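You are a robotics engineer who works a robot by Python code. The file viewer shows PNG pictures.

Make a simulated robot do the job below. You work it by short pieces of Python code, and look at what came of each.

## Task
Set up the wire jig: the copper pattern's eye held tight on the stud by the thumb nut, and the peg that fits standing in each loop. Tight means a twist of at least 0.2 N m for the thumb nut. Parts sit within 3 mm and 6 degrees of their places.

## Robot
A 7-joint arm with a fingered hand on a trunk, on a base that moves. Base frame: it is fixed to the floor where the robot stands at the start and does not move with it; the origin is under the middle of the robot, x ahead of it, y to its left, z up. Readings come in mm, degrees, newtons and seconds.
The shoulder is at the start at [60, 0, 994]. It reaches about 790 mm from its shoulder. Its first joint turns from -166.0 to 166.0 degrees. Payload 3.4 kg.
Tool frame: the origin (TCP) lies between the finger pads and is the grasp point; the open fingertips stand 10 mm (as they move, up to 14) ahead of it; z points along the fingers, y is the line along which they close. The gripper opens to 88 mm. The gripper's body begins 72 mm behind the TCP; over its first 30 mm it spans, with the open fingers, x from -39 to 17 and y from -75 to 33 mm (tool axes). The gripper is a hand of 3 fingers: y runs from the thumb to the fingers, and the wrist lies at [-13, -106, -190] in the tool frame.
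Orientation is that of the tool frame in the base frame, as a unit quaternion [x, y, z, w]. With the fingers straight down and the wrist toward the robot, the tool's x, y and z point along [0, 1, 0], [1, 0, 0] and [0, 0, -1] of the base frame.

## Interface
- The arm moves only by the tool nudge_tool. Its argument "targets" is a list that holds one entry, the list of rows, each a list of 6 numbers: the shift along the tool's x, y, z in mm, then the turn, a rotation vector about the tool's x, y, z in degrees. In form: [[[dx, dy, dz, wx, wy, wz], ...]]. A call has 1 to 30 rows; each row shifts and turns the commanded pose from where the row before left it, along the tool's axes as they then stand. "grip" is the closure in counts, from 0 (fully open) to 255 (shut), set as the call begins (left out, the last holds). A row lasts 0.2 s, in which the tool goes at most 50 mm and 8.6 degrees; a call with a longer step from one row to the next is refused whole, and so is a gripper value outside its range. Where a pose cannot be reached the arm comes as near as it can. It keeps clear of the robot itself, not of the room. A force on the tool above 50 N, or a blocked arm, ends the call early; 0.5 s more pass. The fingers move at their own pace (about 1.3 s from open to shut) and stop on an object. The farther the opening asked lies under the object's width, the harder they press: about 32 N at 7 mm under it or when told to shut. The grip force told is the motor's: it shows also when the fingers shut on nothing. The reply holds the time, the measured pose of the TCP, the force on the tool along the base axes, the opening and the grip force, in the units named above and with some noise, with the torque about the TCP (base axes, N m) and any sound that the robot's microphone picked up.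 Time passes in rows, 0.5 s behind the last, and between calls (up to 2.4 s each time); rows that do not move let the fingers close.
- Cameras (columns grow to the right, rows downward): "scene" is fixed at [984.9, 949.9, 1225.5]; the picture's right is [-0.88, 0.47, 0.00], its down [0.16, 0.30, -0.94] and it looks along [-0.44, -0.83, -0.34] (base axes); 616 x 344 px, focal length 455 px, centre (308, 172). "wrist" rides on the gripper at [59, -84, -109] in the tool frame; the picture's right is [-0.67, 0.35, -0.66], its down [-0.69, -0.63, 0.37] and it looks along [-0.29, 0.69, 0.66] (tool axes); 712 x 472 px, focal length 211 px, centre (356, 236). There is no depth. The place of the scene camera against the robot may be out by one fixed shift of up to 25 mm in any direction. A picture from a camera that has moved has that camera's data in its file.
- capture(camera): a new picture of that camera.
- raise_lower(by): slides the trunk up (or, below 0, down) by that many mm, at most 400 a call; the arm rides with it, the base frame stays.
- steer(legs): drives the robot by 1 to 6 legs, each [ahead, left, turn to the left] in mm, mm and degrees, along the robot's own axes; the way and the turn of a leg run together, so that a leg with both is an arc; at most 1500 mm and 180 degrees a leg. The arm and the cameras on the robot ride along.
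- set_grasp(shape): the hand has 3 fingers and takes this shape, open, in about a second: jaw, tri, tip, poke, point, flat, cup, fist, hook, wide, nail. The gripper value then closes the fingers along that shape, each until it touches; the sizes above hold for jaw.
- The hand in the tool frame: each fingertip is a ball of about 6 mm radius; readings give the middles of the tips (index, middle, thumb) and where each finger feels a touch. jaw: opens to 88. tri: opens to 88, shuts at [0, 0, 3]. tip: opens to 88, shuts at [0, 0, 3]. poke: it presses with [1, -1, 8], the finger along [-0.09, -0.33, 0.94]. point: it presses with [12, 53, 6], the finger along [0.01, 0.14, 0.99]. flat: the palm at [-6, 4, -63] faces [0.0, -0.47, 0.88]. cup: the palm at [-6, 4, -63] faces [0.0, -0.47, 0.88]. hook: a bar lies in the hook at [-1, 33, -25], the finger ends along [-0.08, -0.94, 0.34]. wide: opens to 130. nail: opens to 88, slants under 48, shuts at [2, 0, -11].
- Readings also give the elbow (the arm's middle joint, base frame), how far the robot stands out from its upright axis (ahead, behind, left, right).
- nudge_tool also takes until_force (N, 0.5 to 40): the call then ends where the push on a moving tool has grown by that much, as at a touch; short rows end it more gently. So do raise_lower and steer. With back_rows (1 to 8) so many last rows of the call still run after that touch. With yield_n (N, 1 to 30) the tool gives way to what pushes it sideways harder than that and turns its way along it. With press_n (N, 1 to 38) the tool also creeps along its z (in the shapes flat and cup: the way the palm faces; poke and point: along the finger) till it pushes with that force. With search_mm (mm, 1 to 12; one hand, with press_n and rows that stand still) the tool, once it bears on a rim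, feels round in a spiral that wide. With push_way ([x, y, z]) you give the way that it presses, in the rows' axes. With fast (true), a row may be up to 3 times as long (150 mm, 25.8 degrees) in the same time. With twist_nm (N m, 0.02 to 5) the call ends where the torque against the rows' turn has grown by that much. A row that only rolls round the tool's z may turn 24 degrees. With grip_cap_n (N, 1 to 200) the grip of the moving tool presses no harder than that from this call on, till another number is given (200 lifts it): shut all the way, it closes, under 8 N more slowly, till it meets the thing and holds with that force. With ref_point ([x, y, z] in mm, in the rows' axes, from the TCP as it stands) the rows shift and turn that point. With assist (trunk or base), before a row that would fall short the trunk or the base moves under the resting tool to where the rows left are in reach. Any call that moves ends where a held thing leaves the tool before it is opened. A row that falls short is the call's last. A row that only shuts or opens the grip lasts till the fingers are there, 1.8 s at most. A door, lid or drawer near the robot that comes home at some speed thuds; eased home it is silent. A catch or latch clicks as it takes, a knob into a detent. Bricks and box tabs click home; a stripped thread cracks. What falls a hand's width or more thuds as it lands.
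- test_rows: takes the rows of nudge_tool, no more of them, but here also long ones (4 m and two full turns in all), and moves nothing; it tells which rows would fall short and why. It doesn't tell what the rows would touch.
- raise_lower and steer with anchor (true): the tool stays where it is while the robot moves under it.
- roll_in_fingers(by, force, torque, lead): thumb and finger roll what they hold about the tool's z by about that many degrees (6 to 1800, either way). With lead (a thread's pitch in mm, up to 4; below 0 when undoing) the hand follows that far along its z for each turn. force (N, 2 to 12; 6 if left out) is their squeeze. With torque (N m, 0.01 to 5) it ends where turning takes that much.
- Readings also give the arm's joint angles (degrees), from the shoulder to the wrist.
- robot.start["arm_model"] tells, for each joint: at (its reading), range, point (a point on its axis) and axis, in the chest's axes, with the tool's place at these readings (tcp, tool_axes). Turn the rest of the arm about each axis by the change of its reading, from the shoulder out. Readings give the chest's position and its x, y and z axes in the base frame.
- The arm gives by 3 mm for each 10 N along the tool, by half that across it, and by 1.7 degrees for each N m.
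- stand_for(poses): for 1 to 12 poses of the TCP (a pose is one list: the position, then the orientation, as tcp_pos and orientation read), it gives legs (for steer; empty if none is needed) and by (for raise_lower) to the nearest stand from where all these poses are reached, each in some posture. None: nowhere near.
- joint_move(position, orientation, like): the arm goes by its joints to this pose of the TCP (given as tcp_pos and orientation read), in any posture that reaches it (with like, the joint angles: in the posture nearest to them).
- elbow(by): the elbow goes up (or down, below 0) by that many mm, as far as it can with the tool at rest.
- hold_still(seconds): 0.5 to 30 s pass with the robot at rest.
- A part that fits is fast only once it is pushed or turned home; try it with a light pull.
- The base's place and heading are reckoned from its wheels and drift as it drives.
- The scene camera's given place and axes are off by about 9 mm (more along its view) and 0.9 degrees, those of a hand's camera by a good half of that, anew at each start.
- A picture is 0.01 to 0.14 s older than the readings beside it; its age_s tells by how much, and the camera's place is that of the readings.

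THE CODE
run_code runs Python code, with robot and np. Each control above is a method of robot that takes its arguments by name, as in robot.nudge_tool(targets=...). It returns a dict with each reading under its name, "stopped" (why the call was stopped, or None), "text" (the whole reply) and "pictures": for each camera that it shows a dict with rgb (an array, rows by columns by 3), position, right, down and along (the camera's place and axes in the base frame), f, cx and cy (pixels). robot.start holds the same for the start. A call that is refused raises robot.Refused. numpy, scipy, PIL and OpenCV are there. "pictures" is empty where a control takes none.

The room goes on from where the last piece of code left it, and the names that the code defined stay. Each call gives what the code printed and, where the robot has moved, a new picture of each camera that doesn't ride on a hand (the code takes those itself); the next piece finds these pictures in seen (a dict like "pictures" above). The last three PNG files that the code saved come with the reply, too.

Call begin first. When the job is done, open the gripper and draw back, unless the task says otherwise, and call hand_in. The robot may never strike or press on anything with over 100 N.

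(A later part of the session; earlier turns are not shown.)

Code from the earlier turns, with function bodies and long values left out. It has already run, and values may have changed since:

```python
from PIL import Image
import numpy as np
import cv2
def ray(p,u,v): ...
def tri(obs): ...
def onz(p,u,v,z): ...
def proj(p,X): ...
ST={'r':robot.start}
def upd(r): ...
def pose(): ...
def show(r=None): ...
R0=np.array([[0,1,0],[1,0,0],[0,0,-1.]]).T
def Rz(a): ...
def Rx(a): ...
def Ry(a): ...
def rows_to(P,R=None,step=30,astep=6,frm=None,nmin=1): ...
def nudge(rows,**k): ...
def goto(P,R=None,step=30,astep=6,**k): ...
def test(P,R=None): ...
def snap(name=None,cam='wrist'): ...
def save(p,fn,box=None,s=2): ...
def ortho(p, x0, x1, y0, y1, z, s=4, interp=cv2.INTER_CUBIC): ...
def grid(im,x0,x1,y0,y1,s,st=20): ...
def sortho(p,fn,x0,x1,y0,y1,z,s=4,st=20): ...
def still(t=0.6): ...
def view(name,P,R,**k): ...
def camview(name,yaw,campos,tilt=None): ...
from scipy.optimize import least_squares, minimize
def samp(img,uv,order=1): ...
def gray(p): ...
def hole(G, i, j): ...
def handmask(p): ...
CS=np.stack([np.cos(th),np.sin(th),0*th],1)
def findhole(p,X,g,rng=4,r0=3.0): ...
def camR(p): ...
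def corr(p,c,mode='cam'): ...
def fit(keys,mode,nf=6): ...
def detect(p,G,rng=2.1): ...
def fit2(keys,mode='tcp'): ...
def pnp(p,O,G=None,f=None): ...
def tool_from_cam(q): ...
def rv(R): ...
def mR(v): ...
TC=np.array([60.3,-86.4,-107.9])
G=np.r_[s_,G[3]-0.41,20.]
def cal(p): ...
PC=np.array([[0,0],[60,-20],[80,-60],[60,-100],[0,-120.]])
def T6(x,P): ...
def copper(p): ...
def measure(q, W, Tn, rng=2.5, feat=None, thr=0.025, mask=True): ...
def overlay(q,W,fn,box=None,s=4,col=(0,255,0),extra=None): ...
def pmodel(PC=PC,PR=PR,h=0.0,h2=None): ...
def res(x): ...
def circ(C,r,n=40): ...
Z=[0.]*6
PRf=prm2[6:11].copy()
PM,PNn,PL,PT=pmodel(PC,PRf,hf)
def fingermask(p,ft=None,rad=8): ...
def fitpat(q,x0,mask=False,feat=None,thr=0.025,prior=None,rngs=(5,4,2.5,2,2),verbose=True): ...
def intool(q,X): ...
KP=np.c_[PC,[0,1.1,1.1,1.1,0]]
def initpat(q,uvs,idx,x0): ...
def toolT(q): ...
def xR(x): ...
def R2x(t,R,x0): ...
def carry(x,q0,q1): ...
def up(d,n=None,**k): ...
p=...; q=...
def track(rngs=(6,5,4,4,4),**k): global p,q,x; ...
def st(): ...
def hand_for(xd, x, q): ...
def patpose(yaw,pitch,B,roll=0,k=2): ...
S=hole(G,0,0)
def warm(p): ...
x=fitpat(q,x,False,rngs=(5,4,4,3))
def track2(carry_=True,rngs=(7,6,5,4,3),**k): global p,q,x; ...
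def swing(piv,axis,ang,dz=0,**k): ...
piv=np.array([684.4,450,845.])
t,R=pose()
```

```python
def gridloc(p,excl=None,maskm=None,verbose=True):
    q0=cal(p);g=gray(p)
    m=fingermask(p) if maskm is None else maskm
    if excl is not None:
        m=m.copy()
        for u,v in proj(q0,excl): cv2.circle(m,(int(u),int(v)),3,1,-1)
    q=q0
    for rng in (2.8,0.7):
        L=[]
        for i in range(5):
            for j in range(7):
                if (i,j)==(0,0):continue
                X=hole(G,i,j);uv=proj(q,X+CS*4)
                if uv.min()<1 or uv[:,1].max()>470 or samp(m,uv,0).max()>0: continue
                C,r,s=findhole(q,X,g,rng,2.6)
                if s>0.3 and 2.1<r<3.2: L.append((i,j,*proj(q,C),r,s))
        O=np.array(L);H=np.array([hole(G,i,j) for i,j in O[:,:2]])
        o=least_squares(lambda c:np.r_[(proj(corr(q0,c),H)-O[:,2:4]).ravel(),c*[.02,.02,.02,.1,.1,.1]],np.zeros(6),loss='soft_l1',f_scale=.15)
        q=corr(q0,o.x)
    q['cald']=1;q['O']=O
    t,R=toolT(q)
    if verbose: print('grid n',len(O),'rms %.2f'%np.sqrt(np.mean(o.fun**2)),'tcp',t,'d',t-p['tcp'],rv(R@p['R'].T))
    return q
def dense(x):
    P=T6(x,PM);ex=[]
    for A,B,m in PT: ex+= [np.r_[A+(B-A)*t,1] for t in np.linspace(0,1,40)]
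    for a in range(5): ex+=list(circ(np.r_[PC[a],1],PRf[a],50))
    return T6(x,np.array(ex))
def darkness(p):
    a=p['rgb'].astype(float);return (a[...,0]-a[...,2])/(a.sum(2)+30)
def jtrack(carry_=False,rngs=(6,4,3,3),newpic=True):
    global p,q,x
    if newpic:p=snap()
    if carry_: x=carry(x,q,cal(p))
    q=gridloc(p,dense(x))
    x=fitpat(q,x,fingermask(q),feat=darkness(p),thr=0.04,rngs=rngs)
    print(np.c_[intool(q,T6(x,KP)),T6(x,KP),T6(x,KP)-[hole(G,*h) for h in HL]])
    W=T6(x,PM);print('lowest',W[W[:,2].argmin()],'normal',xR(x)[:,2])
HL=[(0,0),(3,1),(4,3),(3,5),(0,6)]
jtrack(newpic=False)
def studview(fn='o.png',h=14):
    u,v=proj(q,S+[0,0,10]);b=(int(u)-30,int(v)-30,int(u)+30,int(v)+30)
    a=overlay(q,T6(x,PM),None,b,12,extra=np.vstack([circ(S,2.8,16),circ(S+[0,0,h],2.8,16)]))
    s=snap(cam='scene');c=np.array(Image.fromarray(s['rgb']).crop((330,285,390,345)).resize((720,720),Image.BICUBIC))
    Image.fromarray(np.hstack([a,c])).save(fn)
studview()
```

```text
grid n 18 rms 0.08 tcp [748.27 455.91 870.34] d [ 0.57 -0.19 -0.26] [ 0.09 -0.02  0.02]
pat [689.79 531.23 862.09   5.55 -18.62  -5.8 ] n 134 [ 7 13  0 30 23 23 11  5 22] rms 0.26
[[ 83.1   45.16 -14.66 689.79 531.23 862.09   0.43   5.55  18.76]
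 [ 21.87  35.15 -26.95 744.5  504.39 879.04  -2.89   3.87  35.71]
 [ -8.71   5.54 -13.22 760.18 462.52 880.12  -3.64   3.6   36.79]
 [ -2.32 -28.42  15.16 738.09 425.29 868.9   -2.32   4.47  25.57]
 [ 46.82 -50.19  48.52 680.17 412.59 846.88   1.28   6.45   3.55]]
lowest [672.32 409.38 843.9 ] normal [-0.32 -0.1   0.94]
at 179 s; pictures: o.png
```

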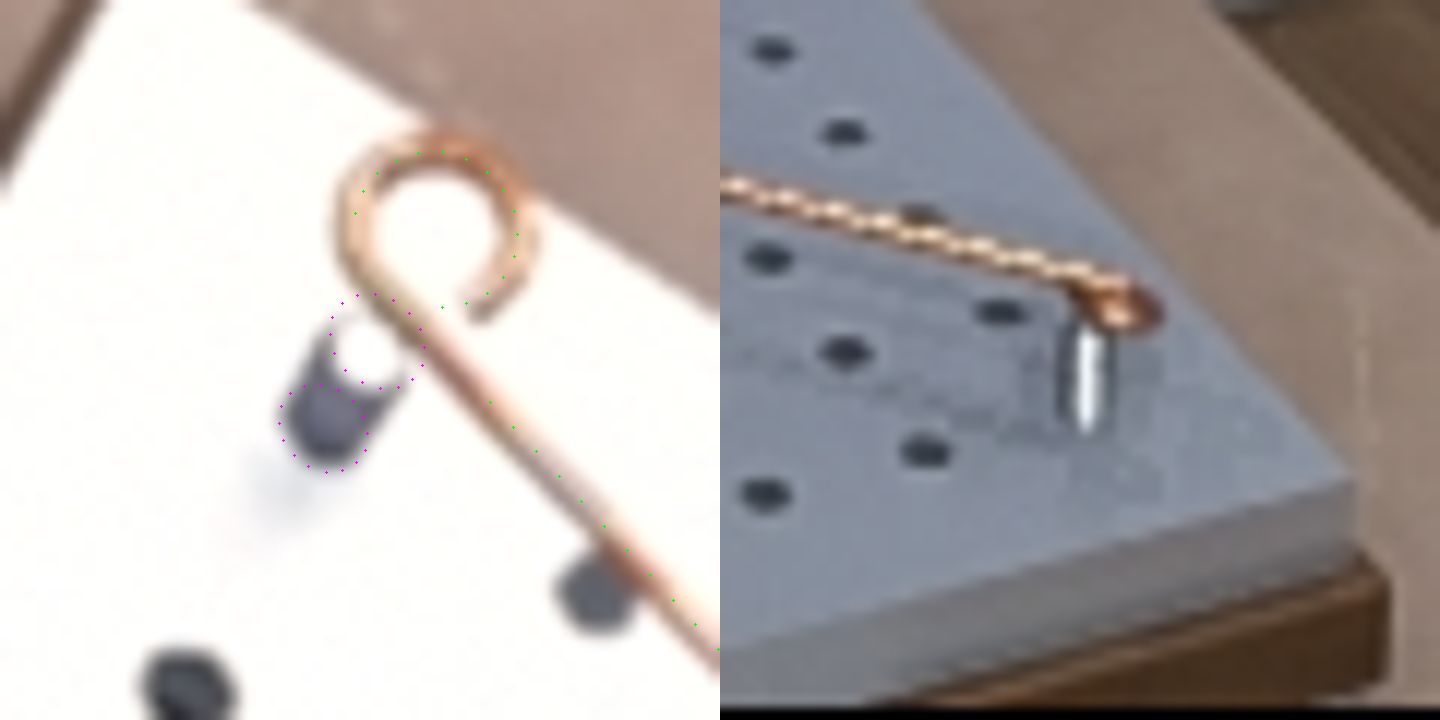

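```python
def want(eye,pitch,zlow=None,yaw=None):
    yaw=G[3] if yaw is None else yaw
    W=T6(x,PM);zl=W[PL==4][:,2].min() if zlow is None else zlow
    def f(a):
        xd=patpose(yaw,pitch,eye,roll=a[0],k=0);return [T6(xd,PM)[PL==4][:,2].min()-zl]
    a=least_squares(f,[5.]).x
    return patpose(yaw,pitch,eye,roll=a[0],k=0)
def move_pat(xd,step=1.5,astep=1.0,**k):
    t,R=hand_for(xd,x,q);t0,R0_=toolT(q);pt,pR=pose()
    P=pt+(t-t0);Rn=R@R0_.T@pR
    print('move',t-t0,rv(R@R0_.T),'tips',(t+np.array(ST['r']['fingertips'])@R.T)[:,2]-S[2])
    tx=robot.test_rows(targets=[rows_to(P,Rn,100,20)])['text']
    if not tx.startswith('every'): print(tx);return
    return goto(P,Rn,step=step,astep=astep,**k)
xd=want(S+[0,0,17],14);print(xd)
move_pat(xd);still();st();jtrack(True);studview()
```

```text
[689.36 525.68 860.33   5.74 -14.49  -4.16]
move [ 2.34 -3.65 -5.51] [-0.3   3.96  1.79] tips [15.79 14.72 23.59]
None [750.1, 451.7, 865.5] F [0.18, 0.19, -0.46] w 5.4 gf 0.1 [[6.7, 7.8, 2.7], [-7.8, 8.0, 3.2], [-0.2, -8.1, 1.8]] None
grid n 17 rms 0.08 tcp [750.65 451.5  864.6 ] d [ 0.55 -0.2  -0.9 ] [ 0.02  0.22 -0.06]
pat [689.22 524.83 860.59   5.84 -14.02  -4.07] n 142 [14 13  0 30 23 23 11  5 23] rms 0.25
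[[ 83.15  44.98 -15.1  689.22 524.83 860.59  -0.14  -0.85  17.26]
 [ 21.83  35.11 -27.05 745.94 499.9  873.34  -1.44  -0.61  30.01]
 [ -8.76   5.62 -13.11 763.06 458.58 873.31  -0.77  -0.34  29.98]
 [ -2.31 -28.32  15.3  741.42 420.59 863.92   1.01  -0.23  20.59]
 [ 46.95 -50.17  48.42 682.44 405.85 846.46   3.55  -0.28   3.13]]
lowest [674.49 402.37 844.11] normal [-0.24 -0.1   0.97]
at 181 s; pictures: scene, o.png
```

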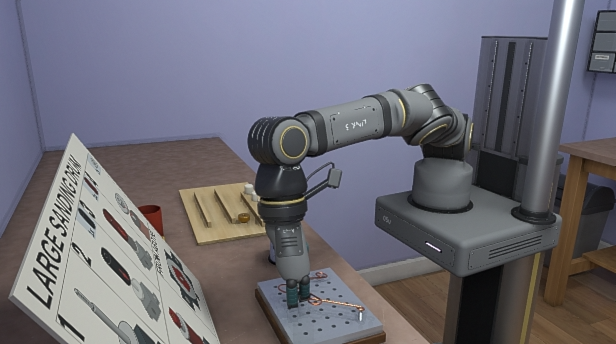

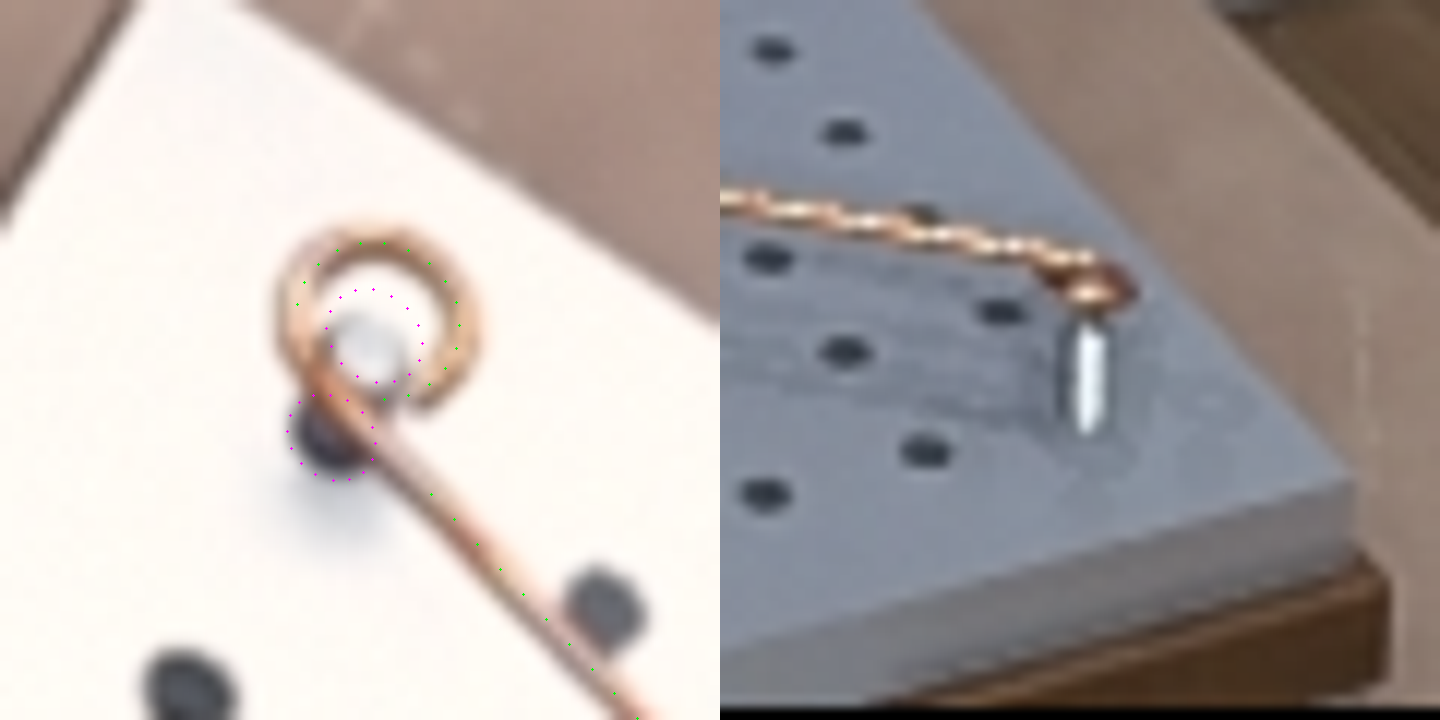

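```python
xd=want(S+[0,0,14],14);move_pat(xd,step=0.8,astep=0.5);still();st();jtrack(True);studview('o1.png')
if np.linalg.norm((x[:3]-S)[:2])<1.0:
    xd=want(S+[0,0,8],14);move_pat(xd,step=0.8,astep=0.5);still();st();jtrack(True);studview()
```

```text
move [-0.51  0.48 -0.89] [-1.57 -0.33 -0.48] tips [14.42 13.54 22.68]
None [750.0, 451.3, 865.0] F [-0.16, -0.18, -0.17] w 5.4 gf 0.1 [[6.7, 7.8, 2.7], [-7.8, 8.0, 3.2], [-0.2, -8.1, 1.8]] None
grid n 17 rms 0.10 tcp [750.   452.25 863.29] d [ 0.    0.95 -1.71] [ 0.11  0.41 -0.06]
pat [688.23 524.74 857.34   4.4  -13.98  -3.37] n 140 [14 14  0 30 23 18 11  8 22] rms 0.25
[[ 83.59  43.75 -14.29 688.23 524.74 857.34  -1.13  -0.94  14.01]
 [ 22.23  34.8  -26.83 745.17 500.68 870.79  -2.22   0.16  27.46]
 [ -8.89   5.7  -13.26 762.64 459.53 871.92  -1.18   0.61  28.59]
 [ -3.19 -28.42  15.09 741.34 421.1  863.59   0.94   0.28  20.26]
 [ 45.46 -51.08  48.58 682.5  405.36 846.54   3.61  -0.77   3.21]]
lowest [674.03 403.4  844.27] normal [-0.24 -0.08  0.97]
at 182 s; pictures: scene, o1.png
```

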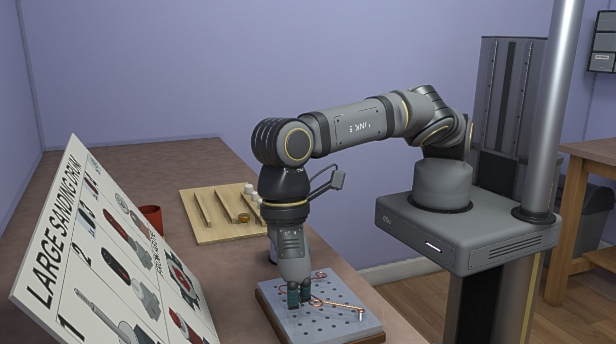

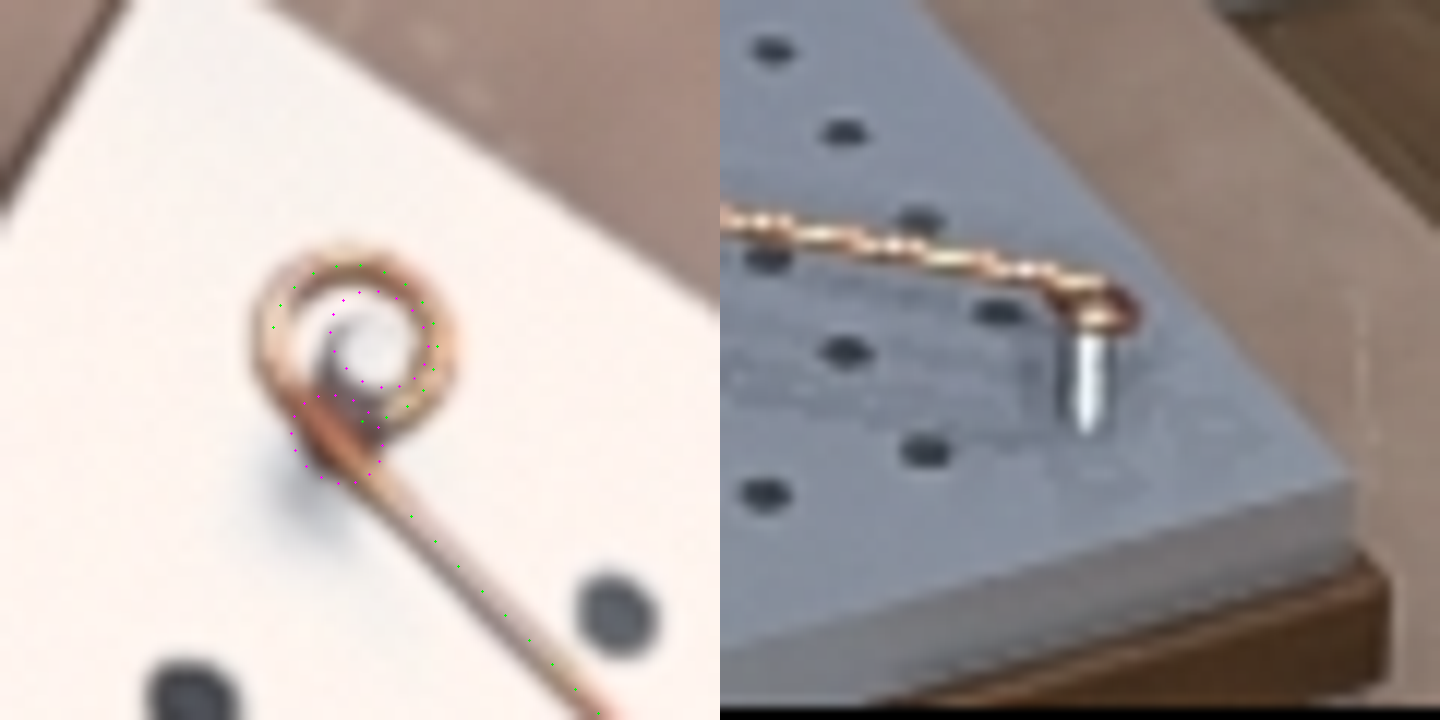

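```python
xd=want(S+[0,0,13],14,yaw=x[5]);move_pat(xd,step=0.8,astep=0.5);still();st();jtrack(True);studview('o1.png')
if np.linalg.norm((x[:3]-S)[:2])<1.2:
    xd=want(S+[0,0,7],14,yaw=x[5]);move_pat(xd,step=0.8,astep=0.5);still();st();jtrack(True);studview()
```

```text
move [ 1.75  1.56 -0.06] [-0.51 -0.29  0.52] tips [13.91 13.05 22.26]
None [751.3, 452.3, 863.7] F [-0.12, -0.23, -0.04] w 5.4 gf 0.0 [[6.7, 7.8, 2.7], [-7.8, 8.0, 3.2], [-0.2, -8.1, 1.8]] None
grid n 18 rms 0.11 tcp [750.77 453.64 863.83] d [-0.53  1.34  0.13] [ 0.01 -0.37 -0.17]
pat [688.6  525.62 855.65   3.68 -15.04  -2.84] n 139 [14 13  0 30 23 20 11  6 22] rms 0.27
[[ 83.57  43.86 -14.36 688.6  525.62 855.65  -0.76  -0.06  12.32]
 [ 22.24  34.76 -26.91 745.43 502.15 870.53  -1.96   1.64  27.2 ]
 [ -8.84   5.63 -13.29 763.14 461.14 872.6   -0.68   2.22  29.27]
 [ -3.08 -28.4   15.14 742.26 422.45 864.44   1.86   1.63  21.11]
 [ 45.58 -50.9   48.72 683.86 406.06 846.51   4.97  -0.07   3.18]]
lowest [675.44 404.01 844.11] normal [-0.26 -0.06  0.96]
move [ 0.86  0.4  -3.34] [-2.41  0.95 -0.04] tips [10.81 10.16 19.9 ]
None [751.8, 453.1, 861.4] F [0.13, 0.07, -0.18] w 5.4 gf 0.0 [[6.7, 7.8, 2.7], [-7.8, 8.0, 3.2], [-0.2, -8.1, 1.8]] None
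grid n 15 rms 0.11 tcp [751.73 454.27 860.53] d [-0.07  1.17 -0.87] [-0.03 -0.33 -0.12]
pat [688.96 525.26 850.72   1.69 -13.95  -2.1 ] n 136 [12 14  0 30 23 20 11  4 22] rms 0.23
[[ 83.73  43.22 -14.04 688.96 525.26 850.72  -0.41  -0.42   7.39]
 [ 22.38  34.56 -26.78 746.25 502.84 865.42  -1.14   2.32  22.09]
 [ -8.96   5.68 -13.22 764.37 462.08 868.7    0.55   3.16  25.37]
 [ -3.56 -28.35  15.28 743.69 422.94 862.39   3.28   2.12  19.06]
 [ 44.83 -51.15  49.06 685.11 405.41 846.17   6.22  -0.73   2.84]]
lowest [676.41 404.92 843.99] normal [-0.24 -0.03  0.97]
at 186 s; pictures: scene, o1.png, o.png
```

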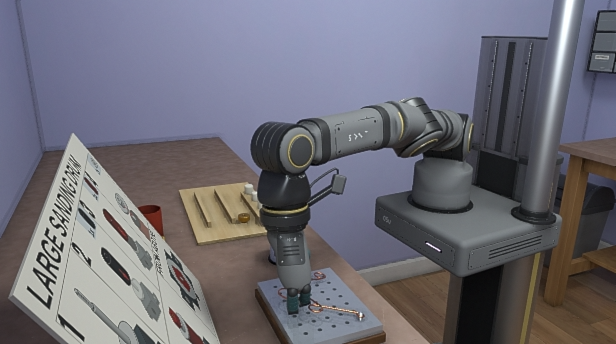

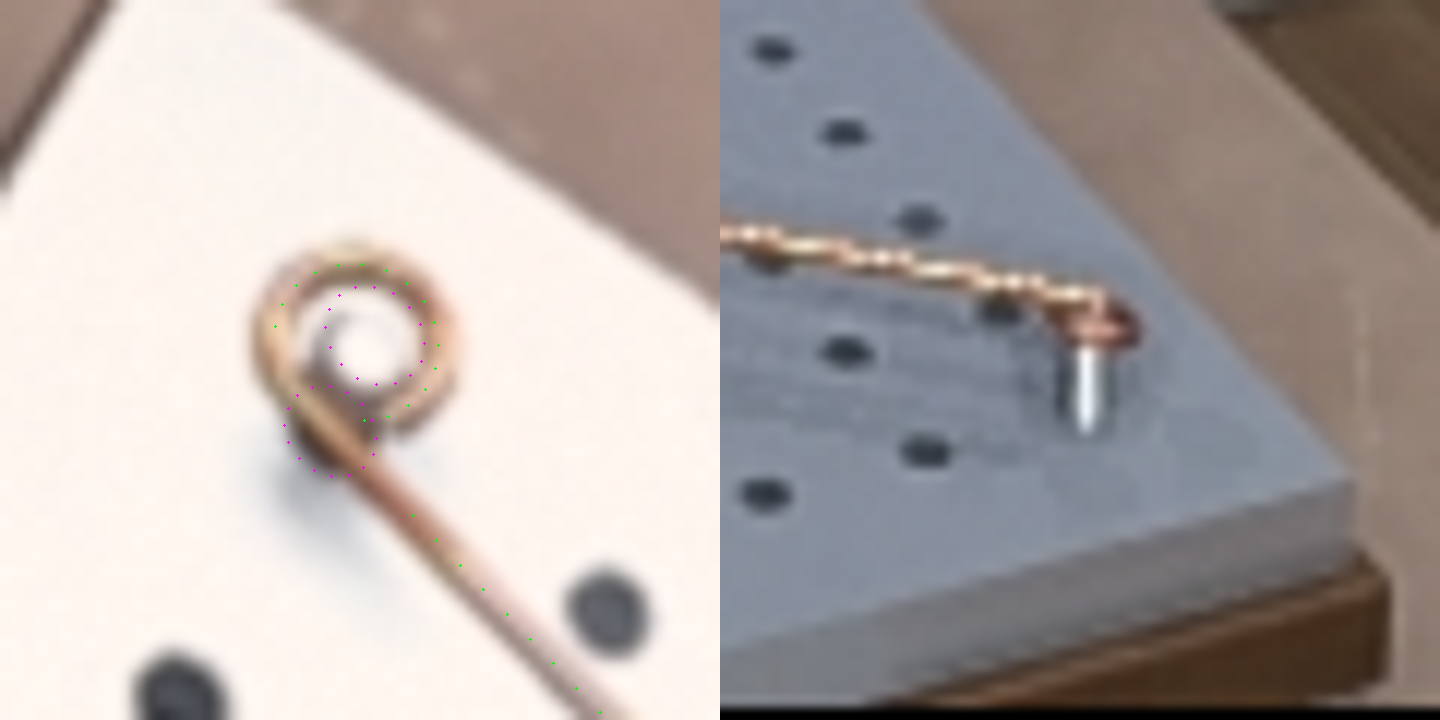

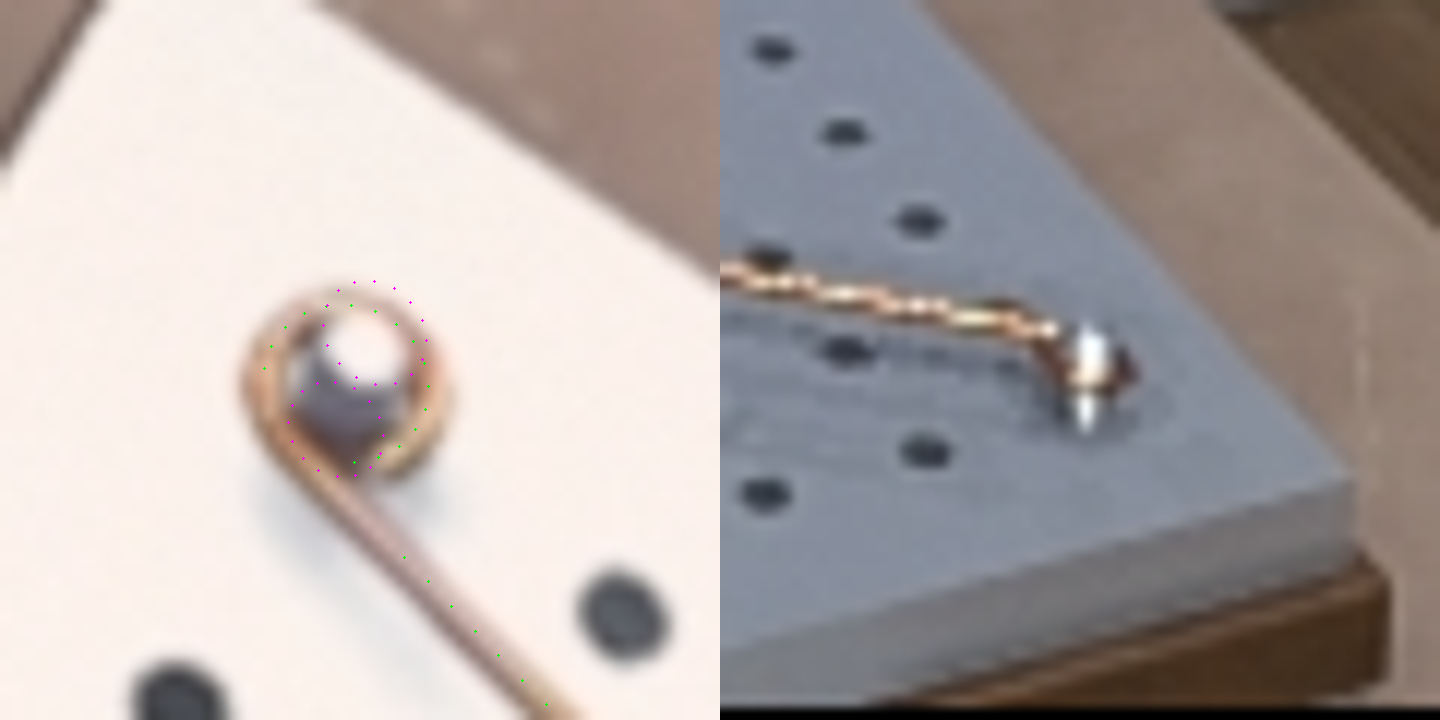

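```python
def tips():
    t,R=toolT(q);return t+np.array(ST['r']['fingertips'])@R.T
def bigview(fn='o.png'):
    overlay(q,T6(x,PM),fn,(160,90,460,400),3.2)
r=nudge([Z],grip=227);still();st();jtrack();print(tips()-[0,0,S[2]])
t,R=toolT(q);yawT=np.degrees(np.arctan2(R[1,1],R[0,1]));print(yawT,rv(R@(Rz(yawT)@R0).T))
bigview()
```

```text
None [751.8, 453.1, 861.4] F [0.25, -0.13, -0.37] w 9.5 gf 0.1 [[6.7, 10.4, 3.4], [-8.4, 9.8, 2.2], [-0.7, -11.0, 2.0]] None
grid n 15 rms 0.12 tcp [751.75 454.26 860.43] d [-0.05  1.16 -0.97] [-0.06 -0.21 -0.14]
pat [689.08 524.73 846.56  -0.19 -12.49  -2.19] n 128 [ 3 13  0 27 23 24 10  6 22] rms 0.23
[[ 83.39  45.01 -10.27 689.08 524.73 846.56  -0.28  -0.95   3.22]
 [ 21.88  36.9  -22.59 746.63 502.47 860.5   -0.76   1.96  17.17]
 [ -9.34   7.56  -9.76 764.63 461.75 864.63   0.81   2.82  21.3 ]
 [ -3.65 -27.53  17.37 743.61 422.53 860.11   3.21   1.71  16.78]
 [ 45.1  -51.64  49.67 684.56 404.81 845.96   5.67  -1.32   2.63]]
lowest [675.8  404.31 844.02] normal [-0.22  0.    0.98]
[[747.88 463.27   8.82]
 [762.06 458.03   9.96]
 [748.76 444.27  21.18]]
69.69578180378306 [-29.49  11.82  -0.24]
at 187 s; pictures: scene, o.png
```

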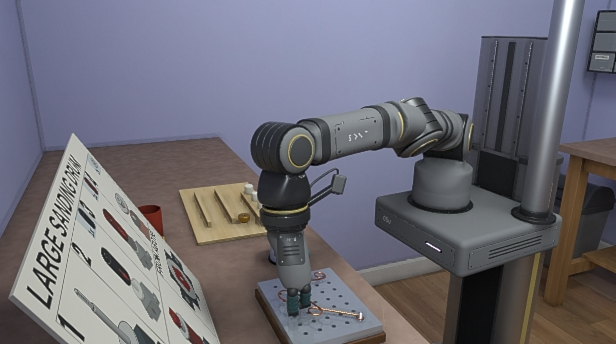

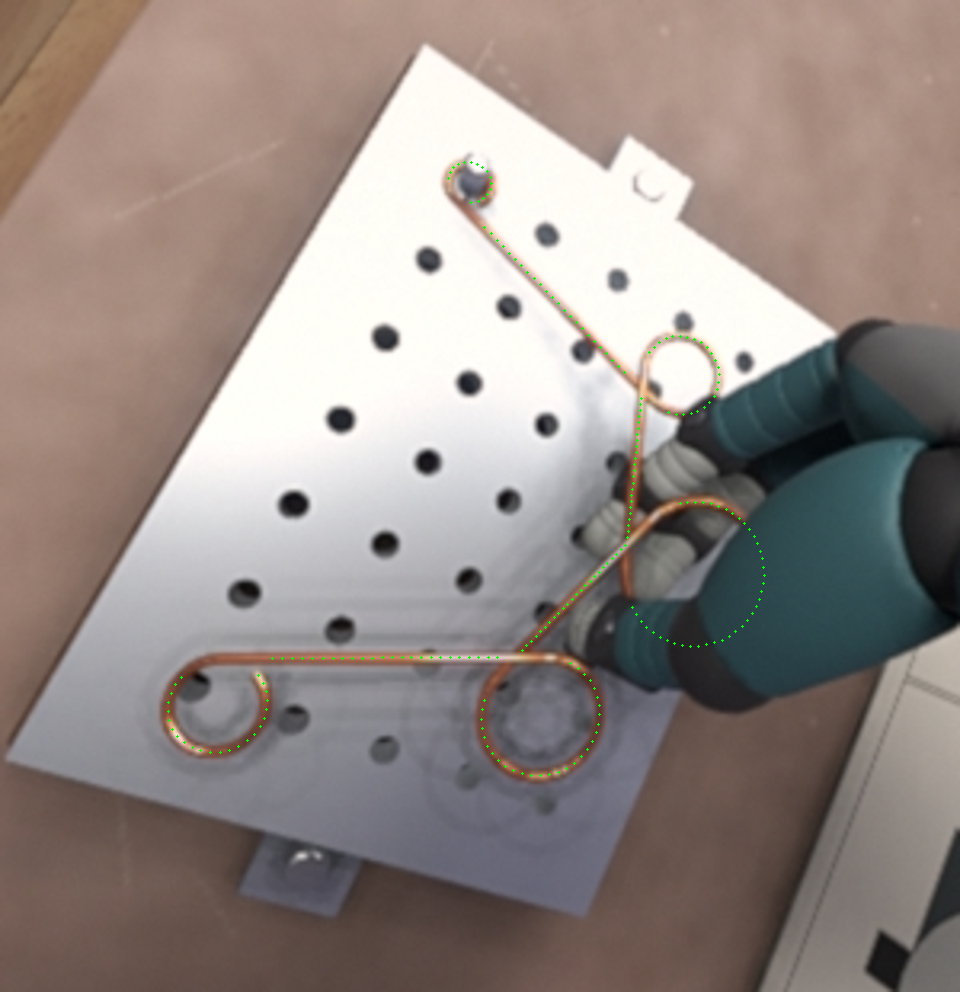

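```python
def move_tool(t,R,step=1.5,astep=1.2,**k):
    t0,R0_=toolT(q);pt,pR=pose()
    return goto(pt+(np.array(t)-t0),R@R0_.T@pR,step=step,astep=astep,**k)
def g_of(w): return int(round(255-w/88*255))
def tri_tips(w): return np.array([[7,6+w/2,3],[-7.3,6+w/2,3],[0,-6-w/2,2.3]])
t0,Rs=toolT(q);Rf=Rz(86)@R0;tf=np.array([766.,461.,0]);dv=rv(Rf@Rs.T)
def stage(s,w):
    R=mR(dv*s)@Rs;t=t0+(tf-t0)*s;t[2]=0
    t[2]=S[2]+9.0-(tri_tips(w)@R.T)[:,2].min()
    move_tool(t,R,grip=g_of(w));still();st();jtrack();print(tips()-[0,0,S[2]])
stage(0.25,15);stage(0.5,21);bigview()
```

```text
None [756.6, 455.8, 861.2] F [-0.18, 0.32, 1.65] w 15.2 gf 0.1 [[7.1, 13.9, 2.8], [-7.6, 13.2, 3.4], [0.2, -14.4, 2.0]] [[4.3, 15.6, 9.7], None, None]
grid n 19 rms 0.12 tcp [755.95 456.36 860.64] d [-0.65  0.56 -0.56] [-0.02  0.09 -0.11]
pat [689.74 524.99 846.63  -0.09 -10.56  -2.99] n 131 [ 1 16  0 28 23 17 10 15 21] rms 0.45
[[ 82.79  49.18  -4.17 689.74 524.99 846.63   0.37  -0.68   3.3 ]
 [ 21.21  38.75 -14.14 747.41 501.9  858.54   0.02   1.38  15.21]
 [ -7.32   5.81  -4.08 764.99 460.91 861.88   1.16   1.99  18.55]
 [  2.19 -32.34  17.23 743.29 422.01 857.89   2.89   1.19  14.56]
 [ 54.26 -57.46  42.89 683.56 405.16 845.67   4.67  -0.98   2.34]]
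lowest [674.73 404.78 844.02] normal [-0.18  0.    0.98]
[[752.3  469.57   9.33]
 [766.12 464.5    8.73]
 [751.82 442.99  21.26]]
None [759.4, 455.1, 861.5] F [0.45, 0.27, 2.52] w 21.6 gf 0.0 [[8.0, 16.9, 3.0], [-8.4, 15.3, 2.4], [0.1, -16.9, 1.4]] [[5.0, 17.3, 7.4], None, None]
grid n 18 rms 0.10 tcp [758.8  456.88 859.83] d [-0.6   1.78 -1.67] [ 0.02  0.17 -0.04]
pat [690.02 525.09 848.16   0.81  -7.28  -3.81] n 151 [11 16  0 30 23 24  9 17 21] rms 0.43
[[ 81.55  53.55  -0.47 690.02 525.09 848.16   0.66  -0.58   4.83]
 [ 20.07  40.33  -7.29 747.97 501.08 856.34   0.58   0.56  13.01]
 [ -5.63   4.56   0.45 765.16 459.83 857.94   1.34   0.9   14.61]
 [  7.71 -35.22  15.92 742.76 421.27 854.53   2.36   0.45  11.2 ]
 [ 63.02 -59.79  34.34 682.21 405.38 845.45   3.32  -0.76   2.12]]
lowest [673.3  405.14 844.31] normal [-0.13 -0.01  0.99]
[[754.11 473.72   9.21]
 [769.84 468.81   9.68]
 [755.19 440.65  19.83]]
at 193 s; pictures: scene, o.png
```

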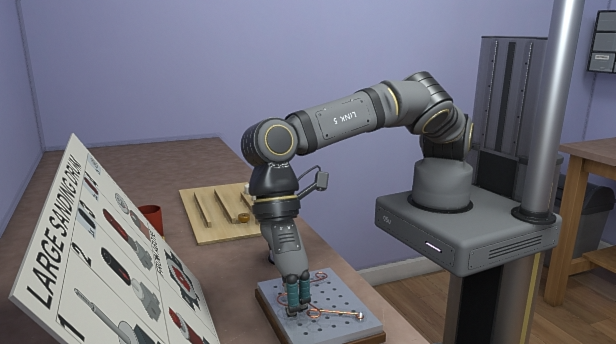

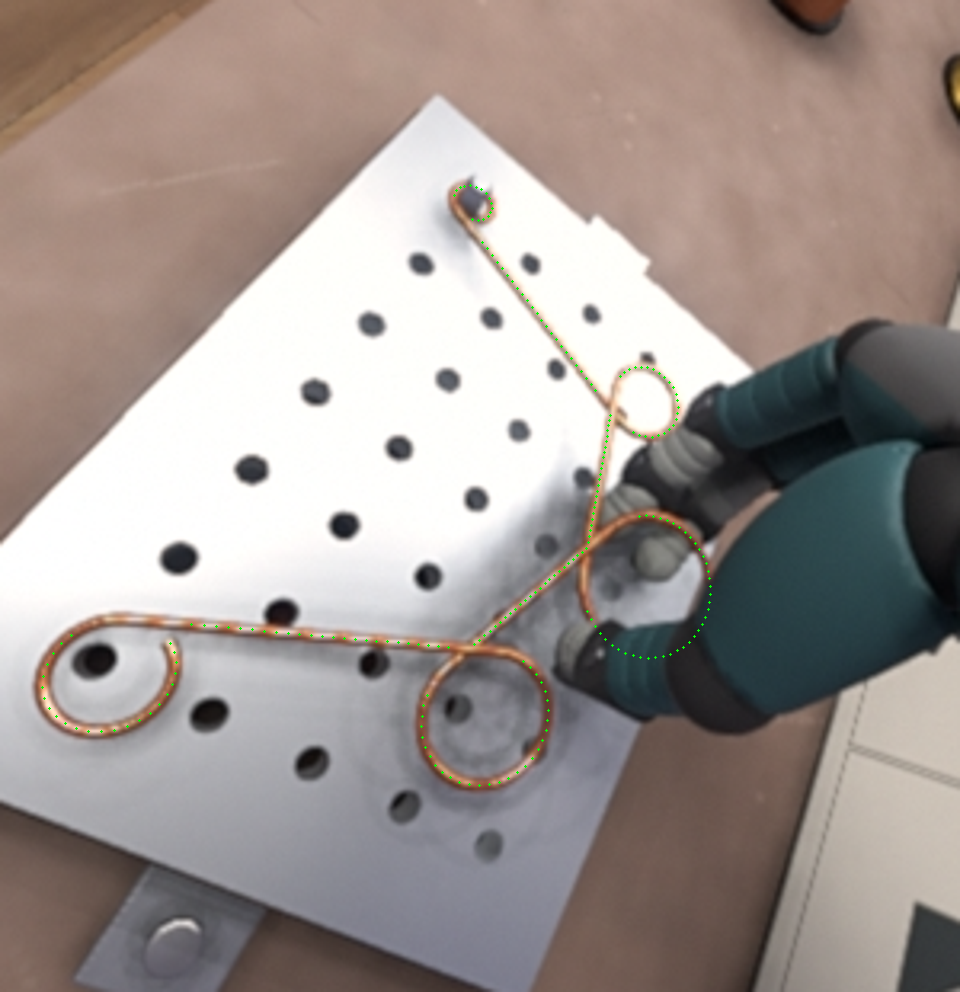

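```python
def stage(s,w,h=10):
    R=mR(dv*s)@Rs;t=t0+(tf-t0)*s;t[2]=0
    t[2]=S[2]+h-(tri_tips(w)@R.T)[:,2].min()
    move_tool(t,R,grip=g_of(w));still();st();jtrack();print(tips()-[0,0,S[2]])
stage(0.75,30);bigview('o1.png')
stage(1,40);bigview()
```

```text
None [763.4, 460.6, 859.0] F [-0.12, 0.11, -0.2] w 30.0 gf 0.1 [[6.8, 21.2, 3.5], [-8.2, 21.0, 2.7], [0.5, -20.8, 2.3]] None
grid n 17 rms 0.07 tcp [762.17 459.98 859.47] d [-1.23 -0.62  0.47] [-0.03 -0.19 -0.13]
pat [689.07 525.24 845.51  -0.32  -6.44  -3.43] n 158 [ 6 19  2 30 24 22 15 17 23] rms 0.40
[[ 80.96  56.46   7.38 689.07 525.24 845.51  -0.3   -0.44   2.18]
 [ 20.26  39.87   0.96 747.26 501.7  853.33  -0.13   1.19   9.99]
 [ -2.48   1.46   3.75 764.7  460.58 855.53   0.88   1.66  12.2 ]
 [ 14.34 -39.15  11.92 742.47 421.85 853.24   2.06   1.02   9.91]
 [ 72.09 -62.07  23.82 681.88 405.45 845.38   2.99  -0.68   2.05]]
lowest [672.96 405.14 844.37] normal [-0.11  0.01  0.99]
[[758.08 481.23   9.86]
 [772.94 479.14  10.47]
 [758.89 439.31  16.73]]
None [767.6, 460.4, 855.8] F [0.01, -0.04, 0.2] w 40.2 gf 0.0 [[7.2, 26.7, 2.8], [-7.5, 26.2, 2.5], [-1.3, -27.1, 1.9]] None
grid n 18 rms 0.06 tcp [766.65 460.4  855.81] d [-0.95  0.    0.01] [-0.04  0.08 -0.1 ]
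pat [689.18 525.52 844.52   0.08  -0.05  -4.66] n 184 [ 5 20 25 30 24 24 17 16 23] rms 0.48
[[ 81.99  59.26  11.54 689.18 525.52 844.52  -0.18  -0.15   1.19]
 [ 22.16  38.81  10.17 747.36 500.71 845.63  -0.03   0.19   2.3 ]
 [  2.46  -1.34  10.24 764.04 459.22 845.59   0.22   0.29   2.26]
 [ 22.76 -41.19  10.53 740.85 420.97 845.51   0.45   0.15   2.18]
 [ 82.9  -60.73  12.08 679.43 405.92 844.34   0.54  -0.21   1.01]]
lowest [674.47 398.42 844.33] normal [-0. -0.  1.]
[[761.42 487.55   9.63]
 [776.04 485.97   9.86]
 [765.93 433.27  10.65]]
at 198 s; pictures: scene, o1.png, o.png
```

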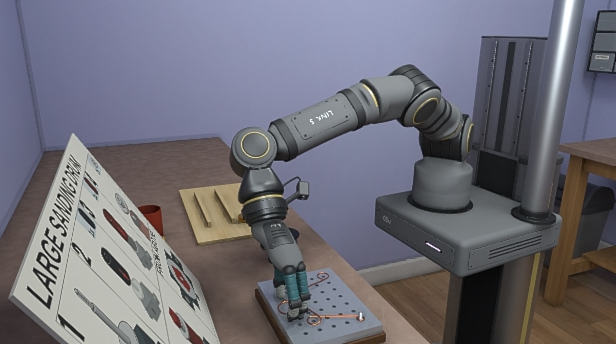

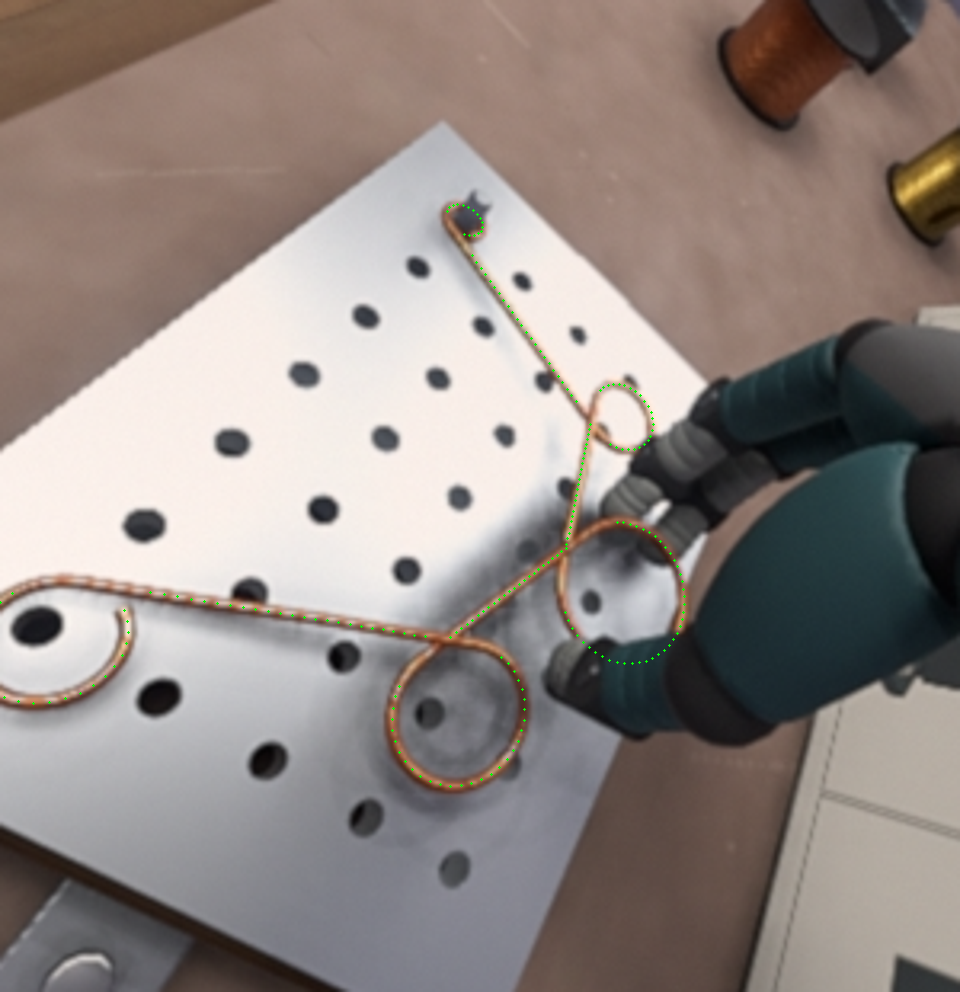

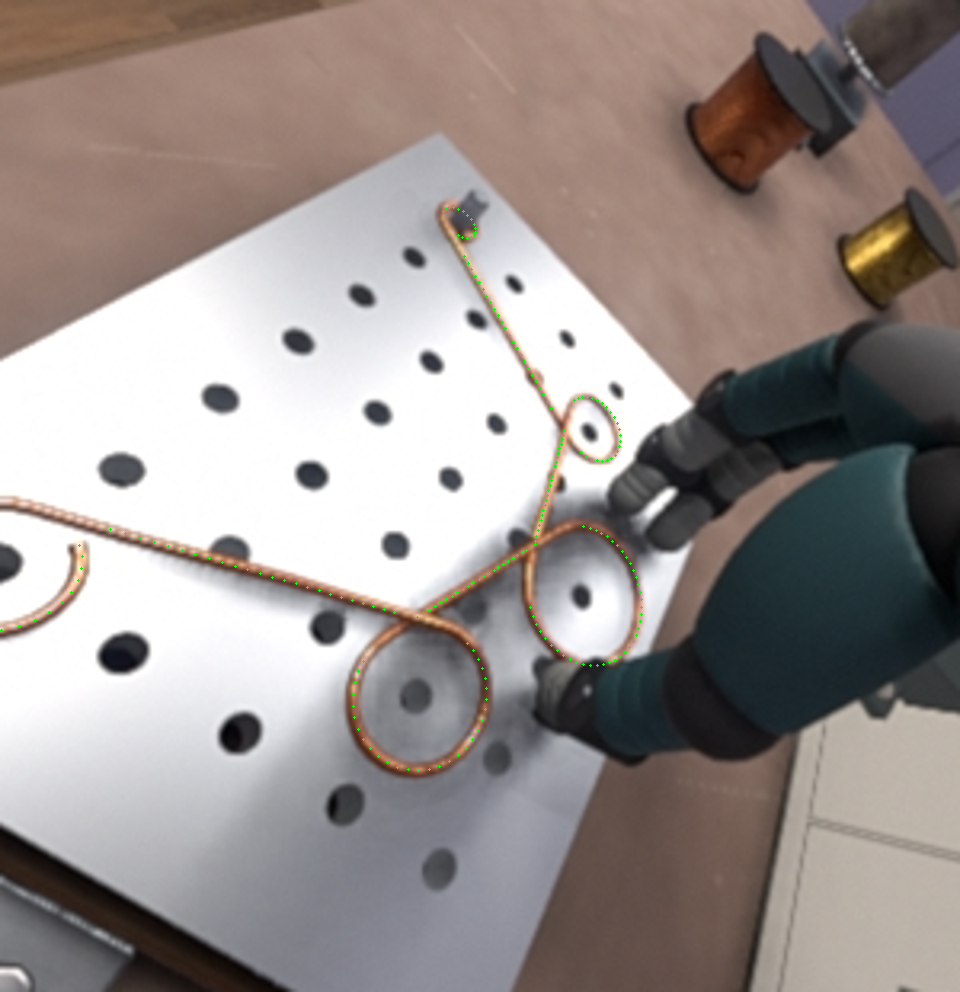

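```python
for i in range(6):
    r=up(-1.0,n=1);r=still();st()
    p=snap();q=gridloc(p,dense(x));print(tips()[:,2]-S[2])
    if r['mean force'][2]>2.5:break
up(10);up(40);still();jtrack()
```

```text
None [767.3, 460.3, 855.7] F [0.18, 0.01, 1.44] w 40.2 gf 0.0 [[7.2, 26.7, 2.8], [-7.5, 26.2, 2.5], [-1.3, -27.1, 1.9]] [[11.6, 26.7, 9.7], None, None]
grid n 20 rms 0.08 tcp [766.35 460.31 855.66] d [-0.95  0.01 -0.04] [-0.02  0.04 -0.17]
[ 9.49  9.73 10.49]
None [767.5, 460.0, 855.8] F [0.99, 0.32, 3.61] w 39.9 gf 0.0 [[7.2, 26.7, 2.8], [-7.0, 25.8, 2.9], [0.1, -27.2, 1.5]] [None, [-9.6, 24.9, 10.3], None]
grid n 19 rms 0.09 tcp [766.58 459.99 855.86] d [-0.92 -0.01  0.06] [-0.    0.04 -0.05]
[ 9.74  9.61 11.03]
grid n 17 rms 0.08 tcp [766.39 459.41 904.36] d [-0.61 -0.69 -0.04] [ 0.09 -0.1  -0.01]
pat [688.91 525.58 844.78   0.27  -0.01  -4.56] n 191 [ 5 24 33 30 23 21 17 16 22] rms 0.38
[[ 82.03  60.28  59.74 688.91 525.58 844.78  -0.46  -0.09   1.45]
 [ 22.14  39.95  58.62 747.13 500.87 845.77  -0.26   0.36   2.44]
 [  2.36  -0.15  58.78 763.89 459.41 845.58   0.06   0.49   2.25]
 [ 22.57 -40.05  59.03 740.77 421.13 845.41   0.36   0.31   2.07]
 [ 82.67 -59.72  60.36 679.37 405.96 844.23   0.48  -0.17   0.9 ]]
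lowest [679.4  396.98 844.19] normal [-0. -0.  1.]
at 204 s; pictures: scene
```

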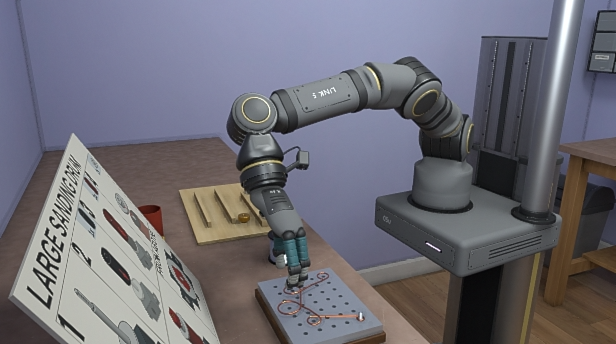

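```python
TC=TC+[0,0,-2.3];G[2]+=2.3;S=hole(G,0,0);x[2]+=2.3;XJ=x.copy()
PEG={'s2':(np.array([651.0,33.4,860.4]),7.),'s1':(np.array([656.1,85.6,860.4]),7.),'m':(np.array([645.6,-18.0,860.4]),10.5),'b':(np.array([660.8,137.4,860.4]),14.)}
goto([740,440,960],Rz(60)@R0);goto([700,330,980],Rz(15)@R0);show()
Rk=Rz(-5)@R0
goto([670,150,960],Rk);show()
r=goto(PEG['s1'][0]+[0,0,40],Rk,grip=g_of(28));still();show()
p=snap('k1');q=cal(p);save(p,'w.png')
```

```text
t 208.1 stop None tcp [700.2, 330.2, 979.0] q [0.609, 0.793, 0.0, 0.001] F [-0.8, -0.1, 0.5] M [-0.03, 0.0, -0.01] w 40.4 gf 0.0 J [-87.5, 20.8, -86.9, 108.3, -137.5, -38.5, 146.3]
t 209.9 stop None tcp [669.4, 149.3, 959.8] q [0.736, 0.677, 0.002, 0.001] F [0.1, 0.7, 0.4] M [0.02, -0.02, 0.02] w 40.4 gf 0.1 J [-83.6, 17.2, -105.0, 119.4, -135.2, -34.6, 137.5]
t 212.3 stop None tcp [656.8, 84.2, 901.9] q [0.739, 0.674, -0.004, -0.002] F [0.0, 0.5, -0.3] M [0.0, 0.01, 0.02] w 28.2 gf 0.0 J [-43.4, 11.7, -72.1, 122.5, -125.9, -28.1, 117.3]
at 212 s; pictures: scene, w.png
```

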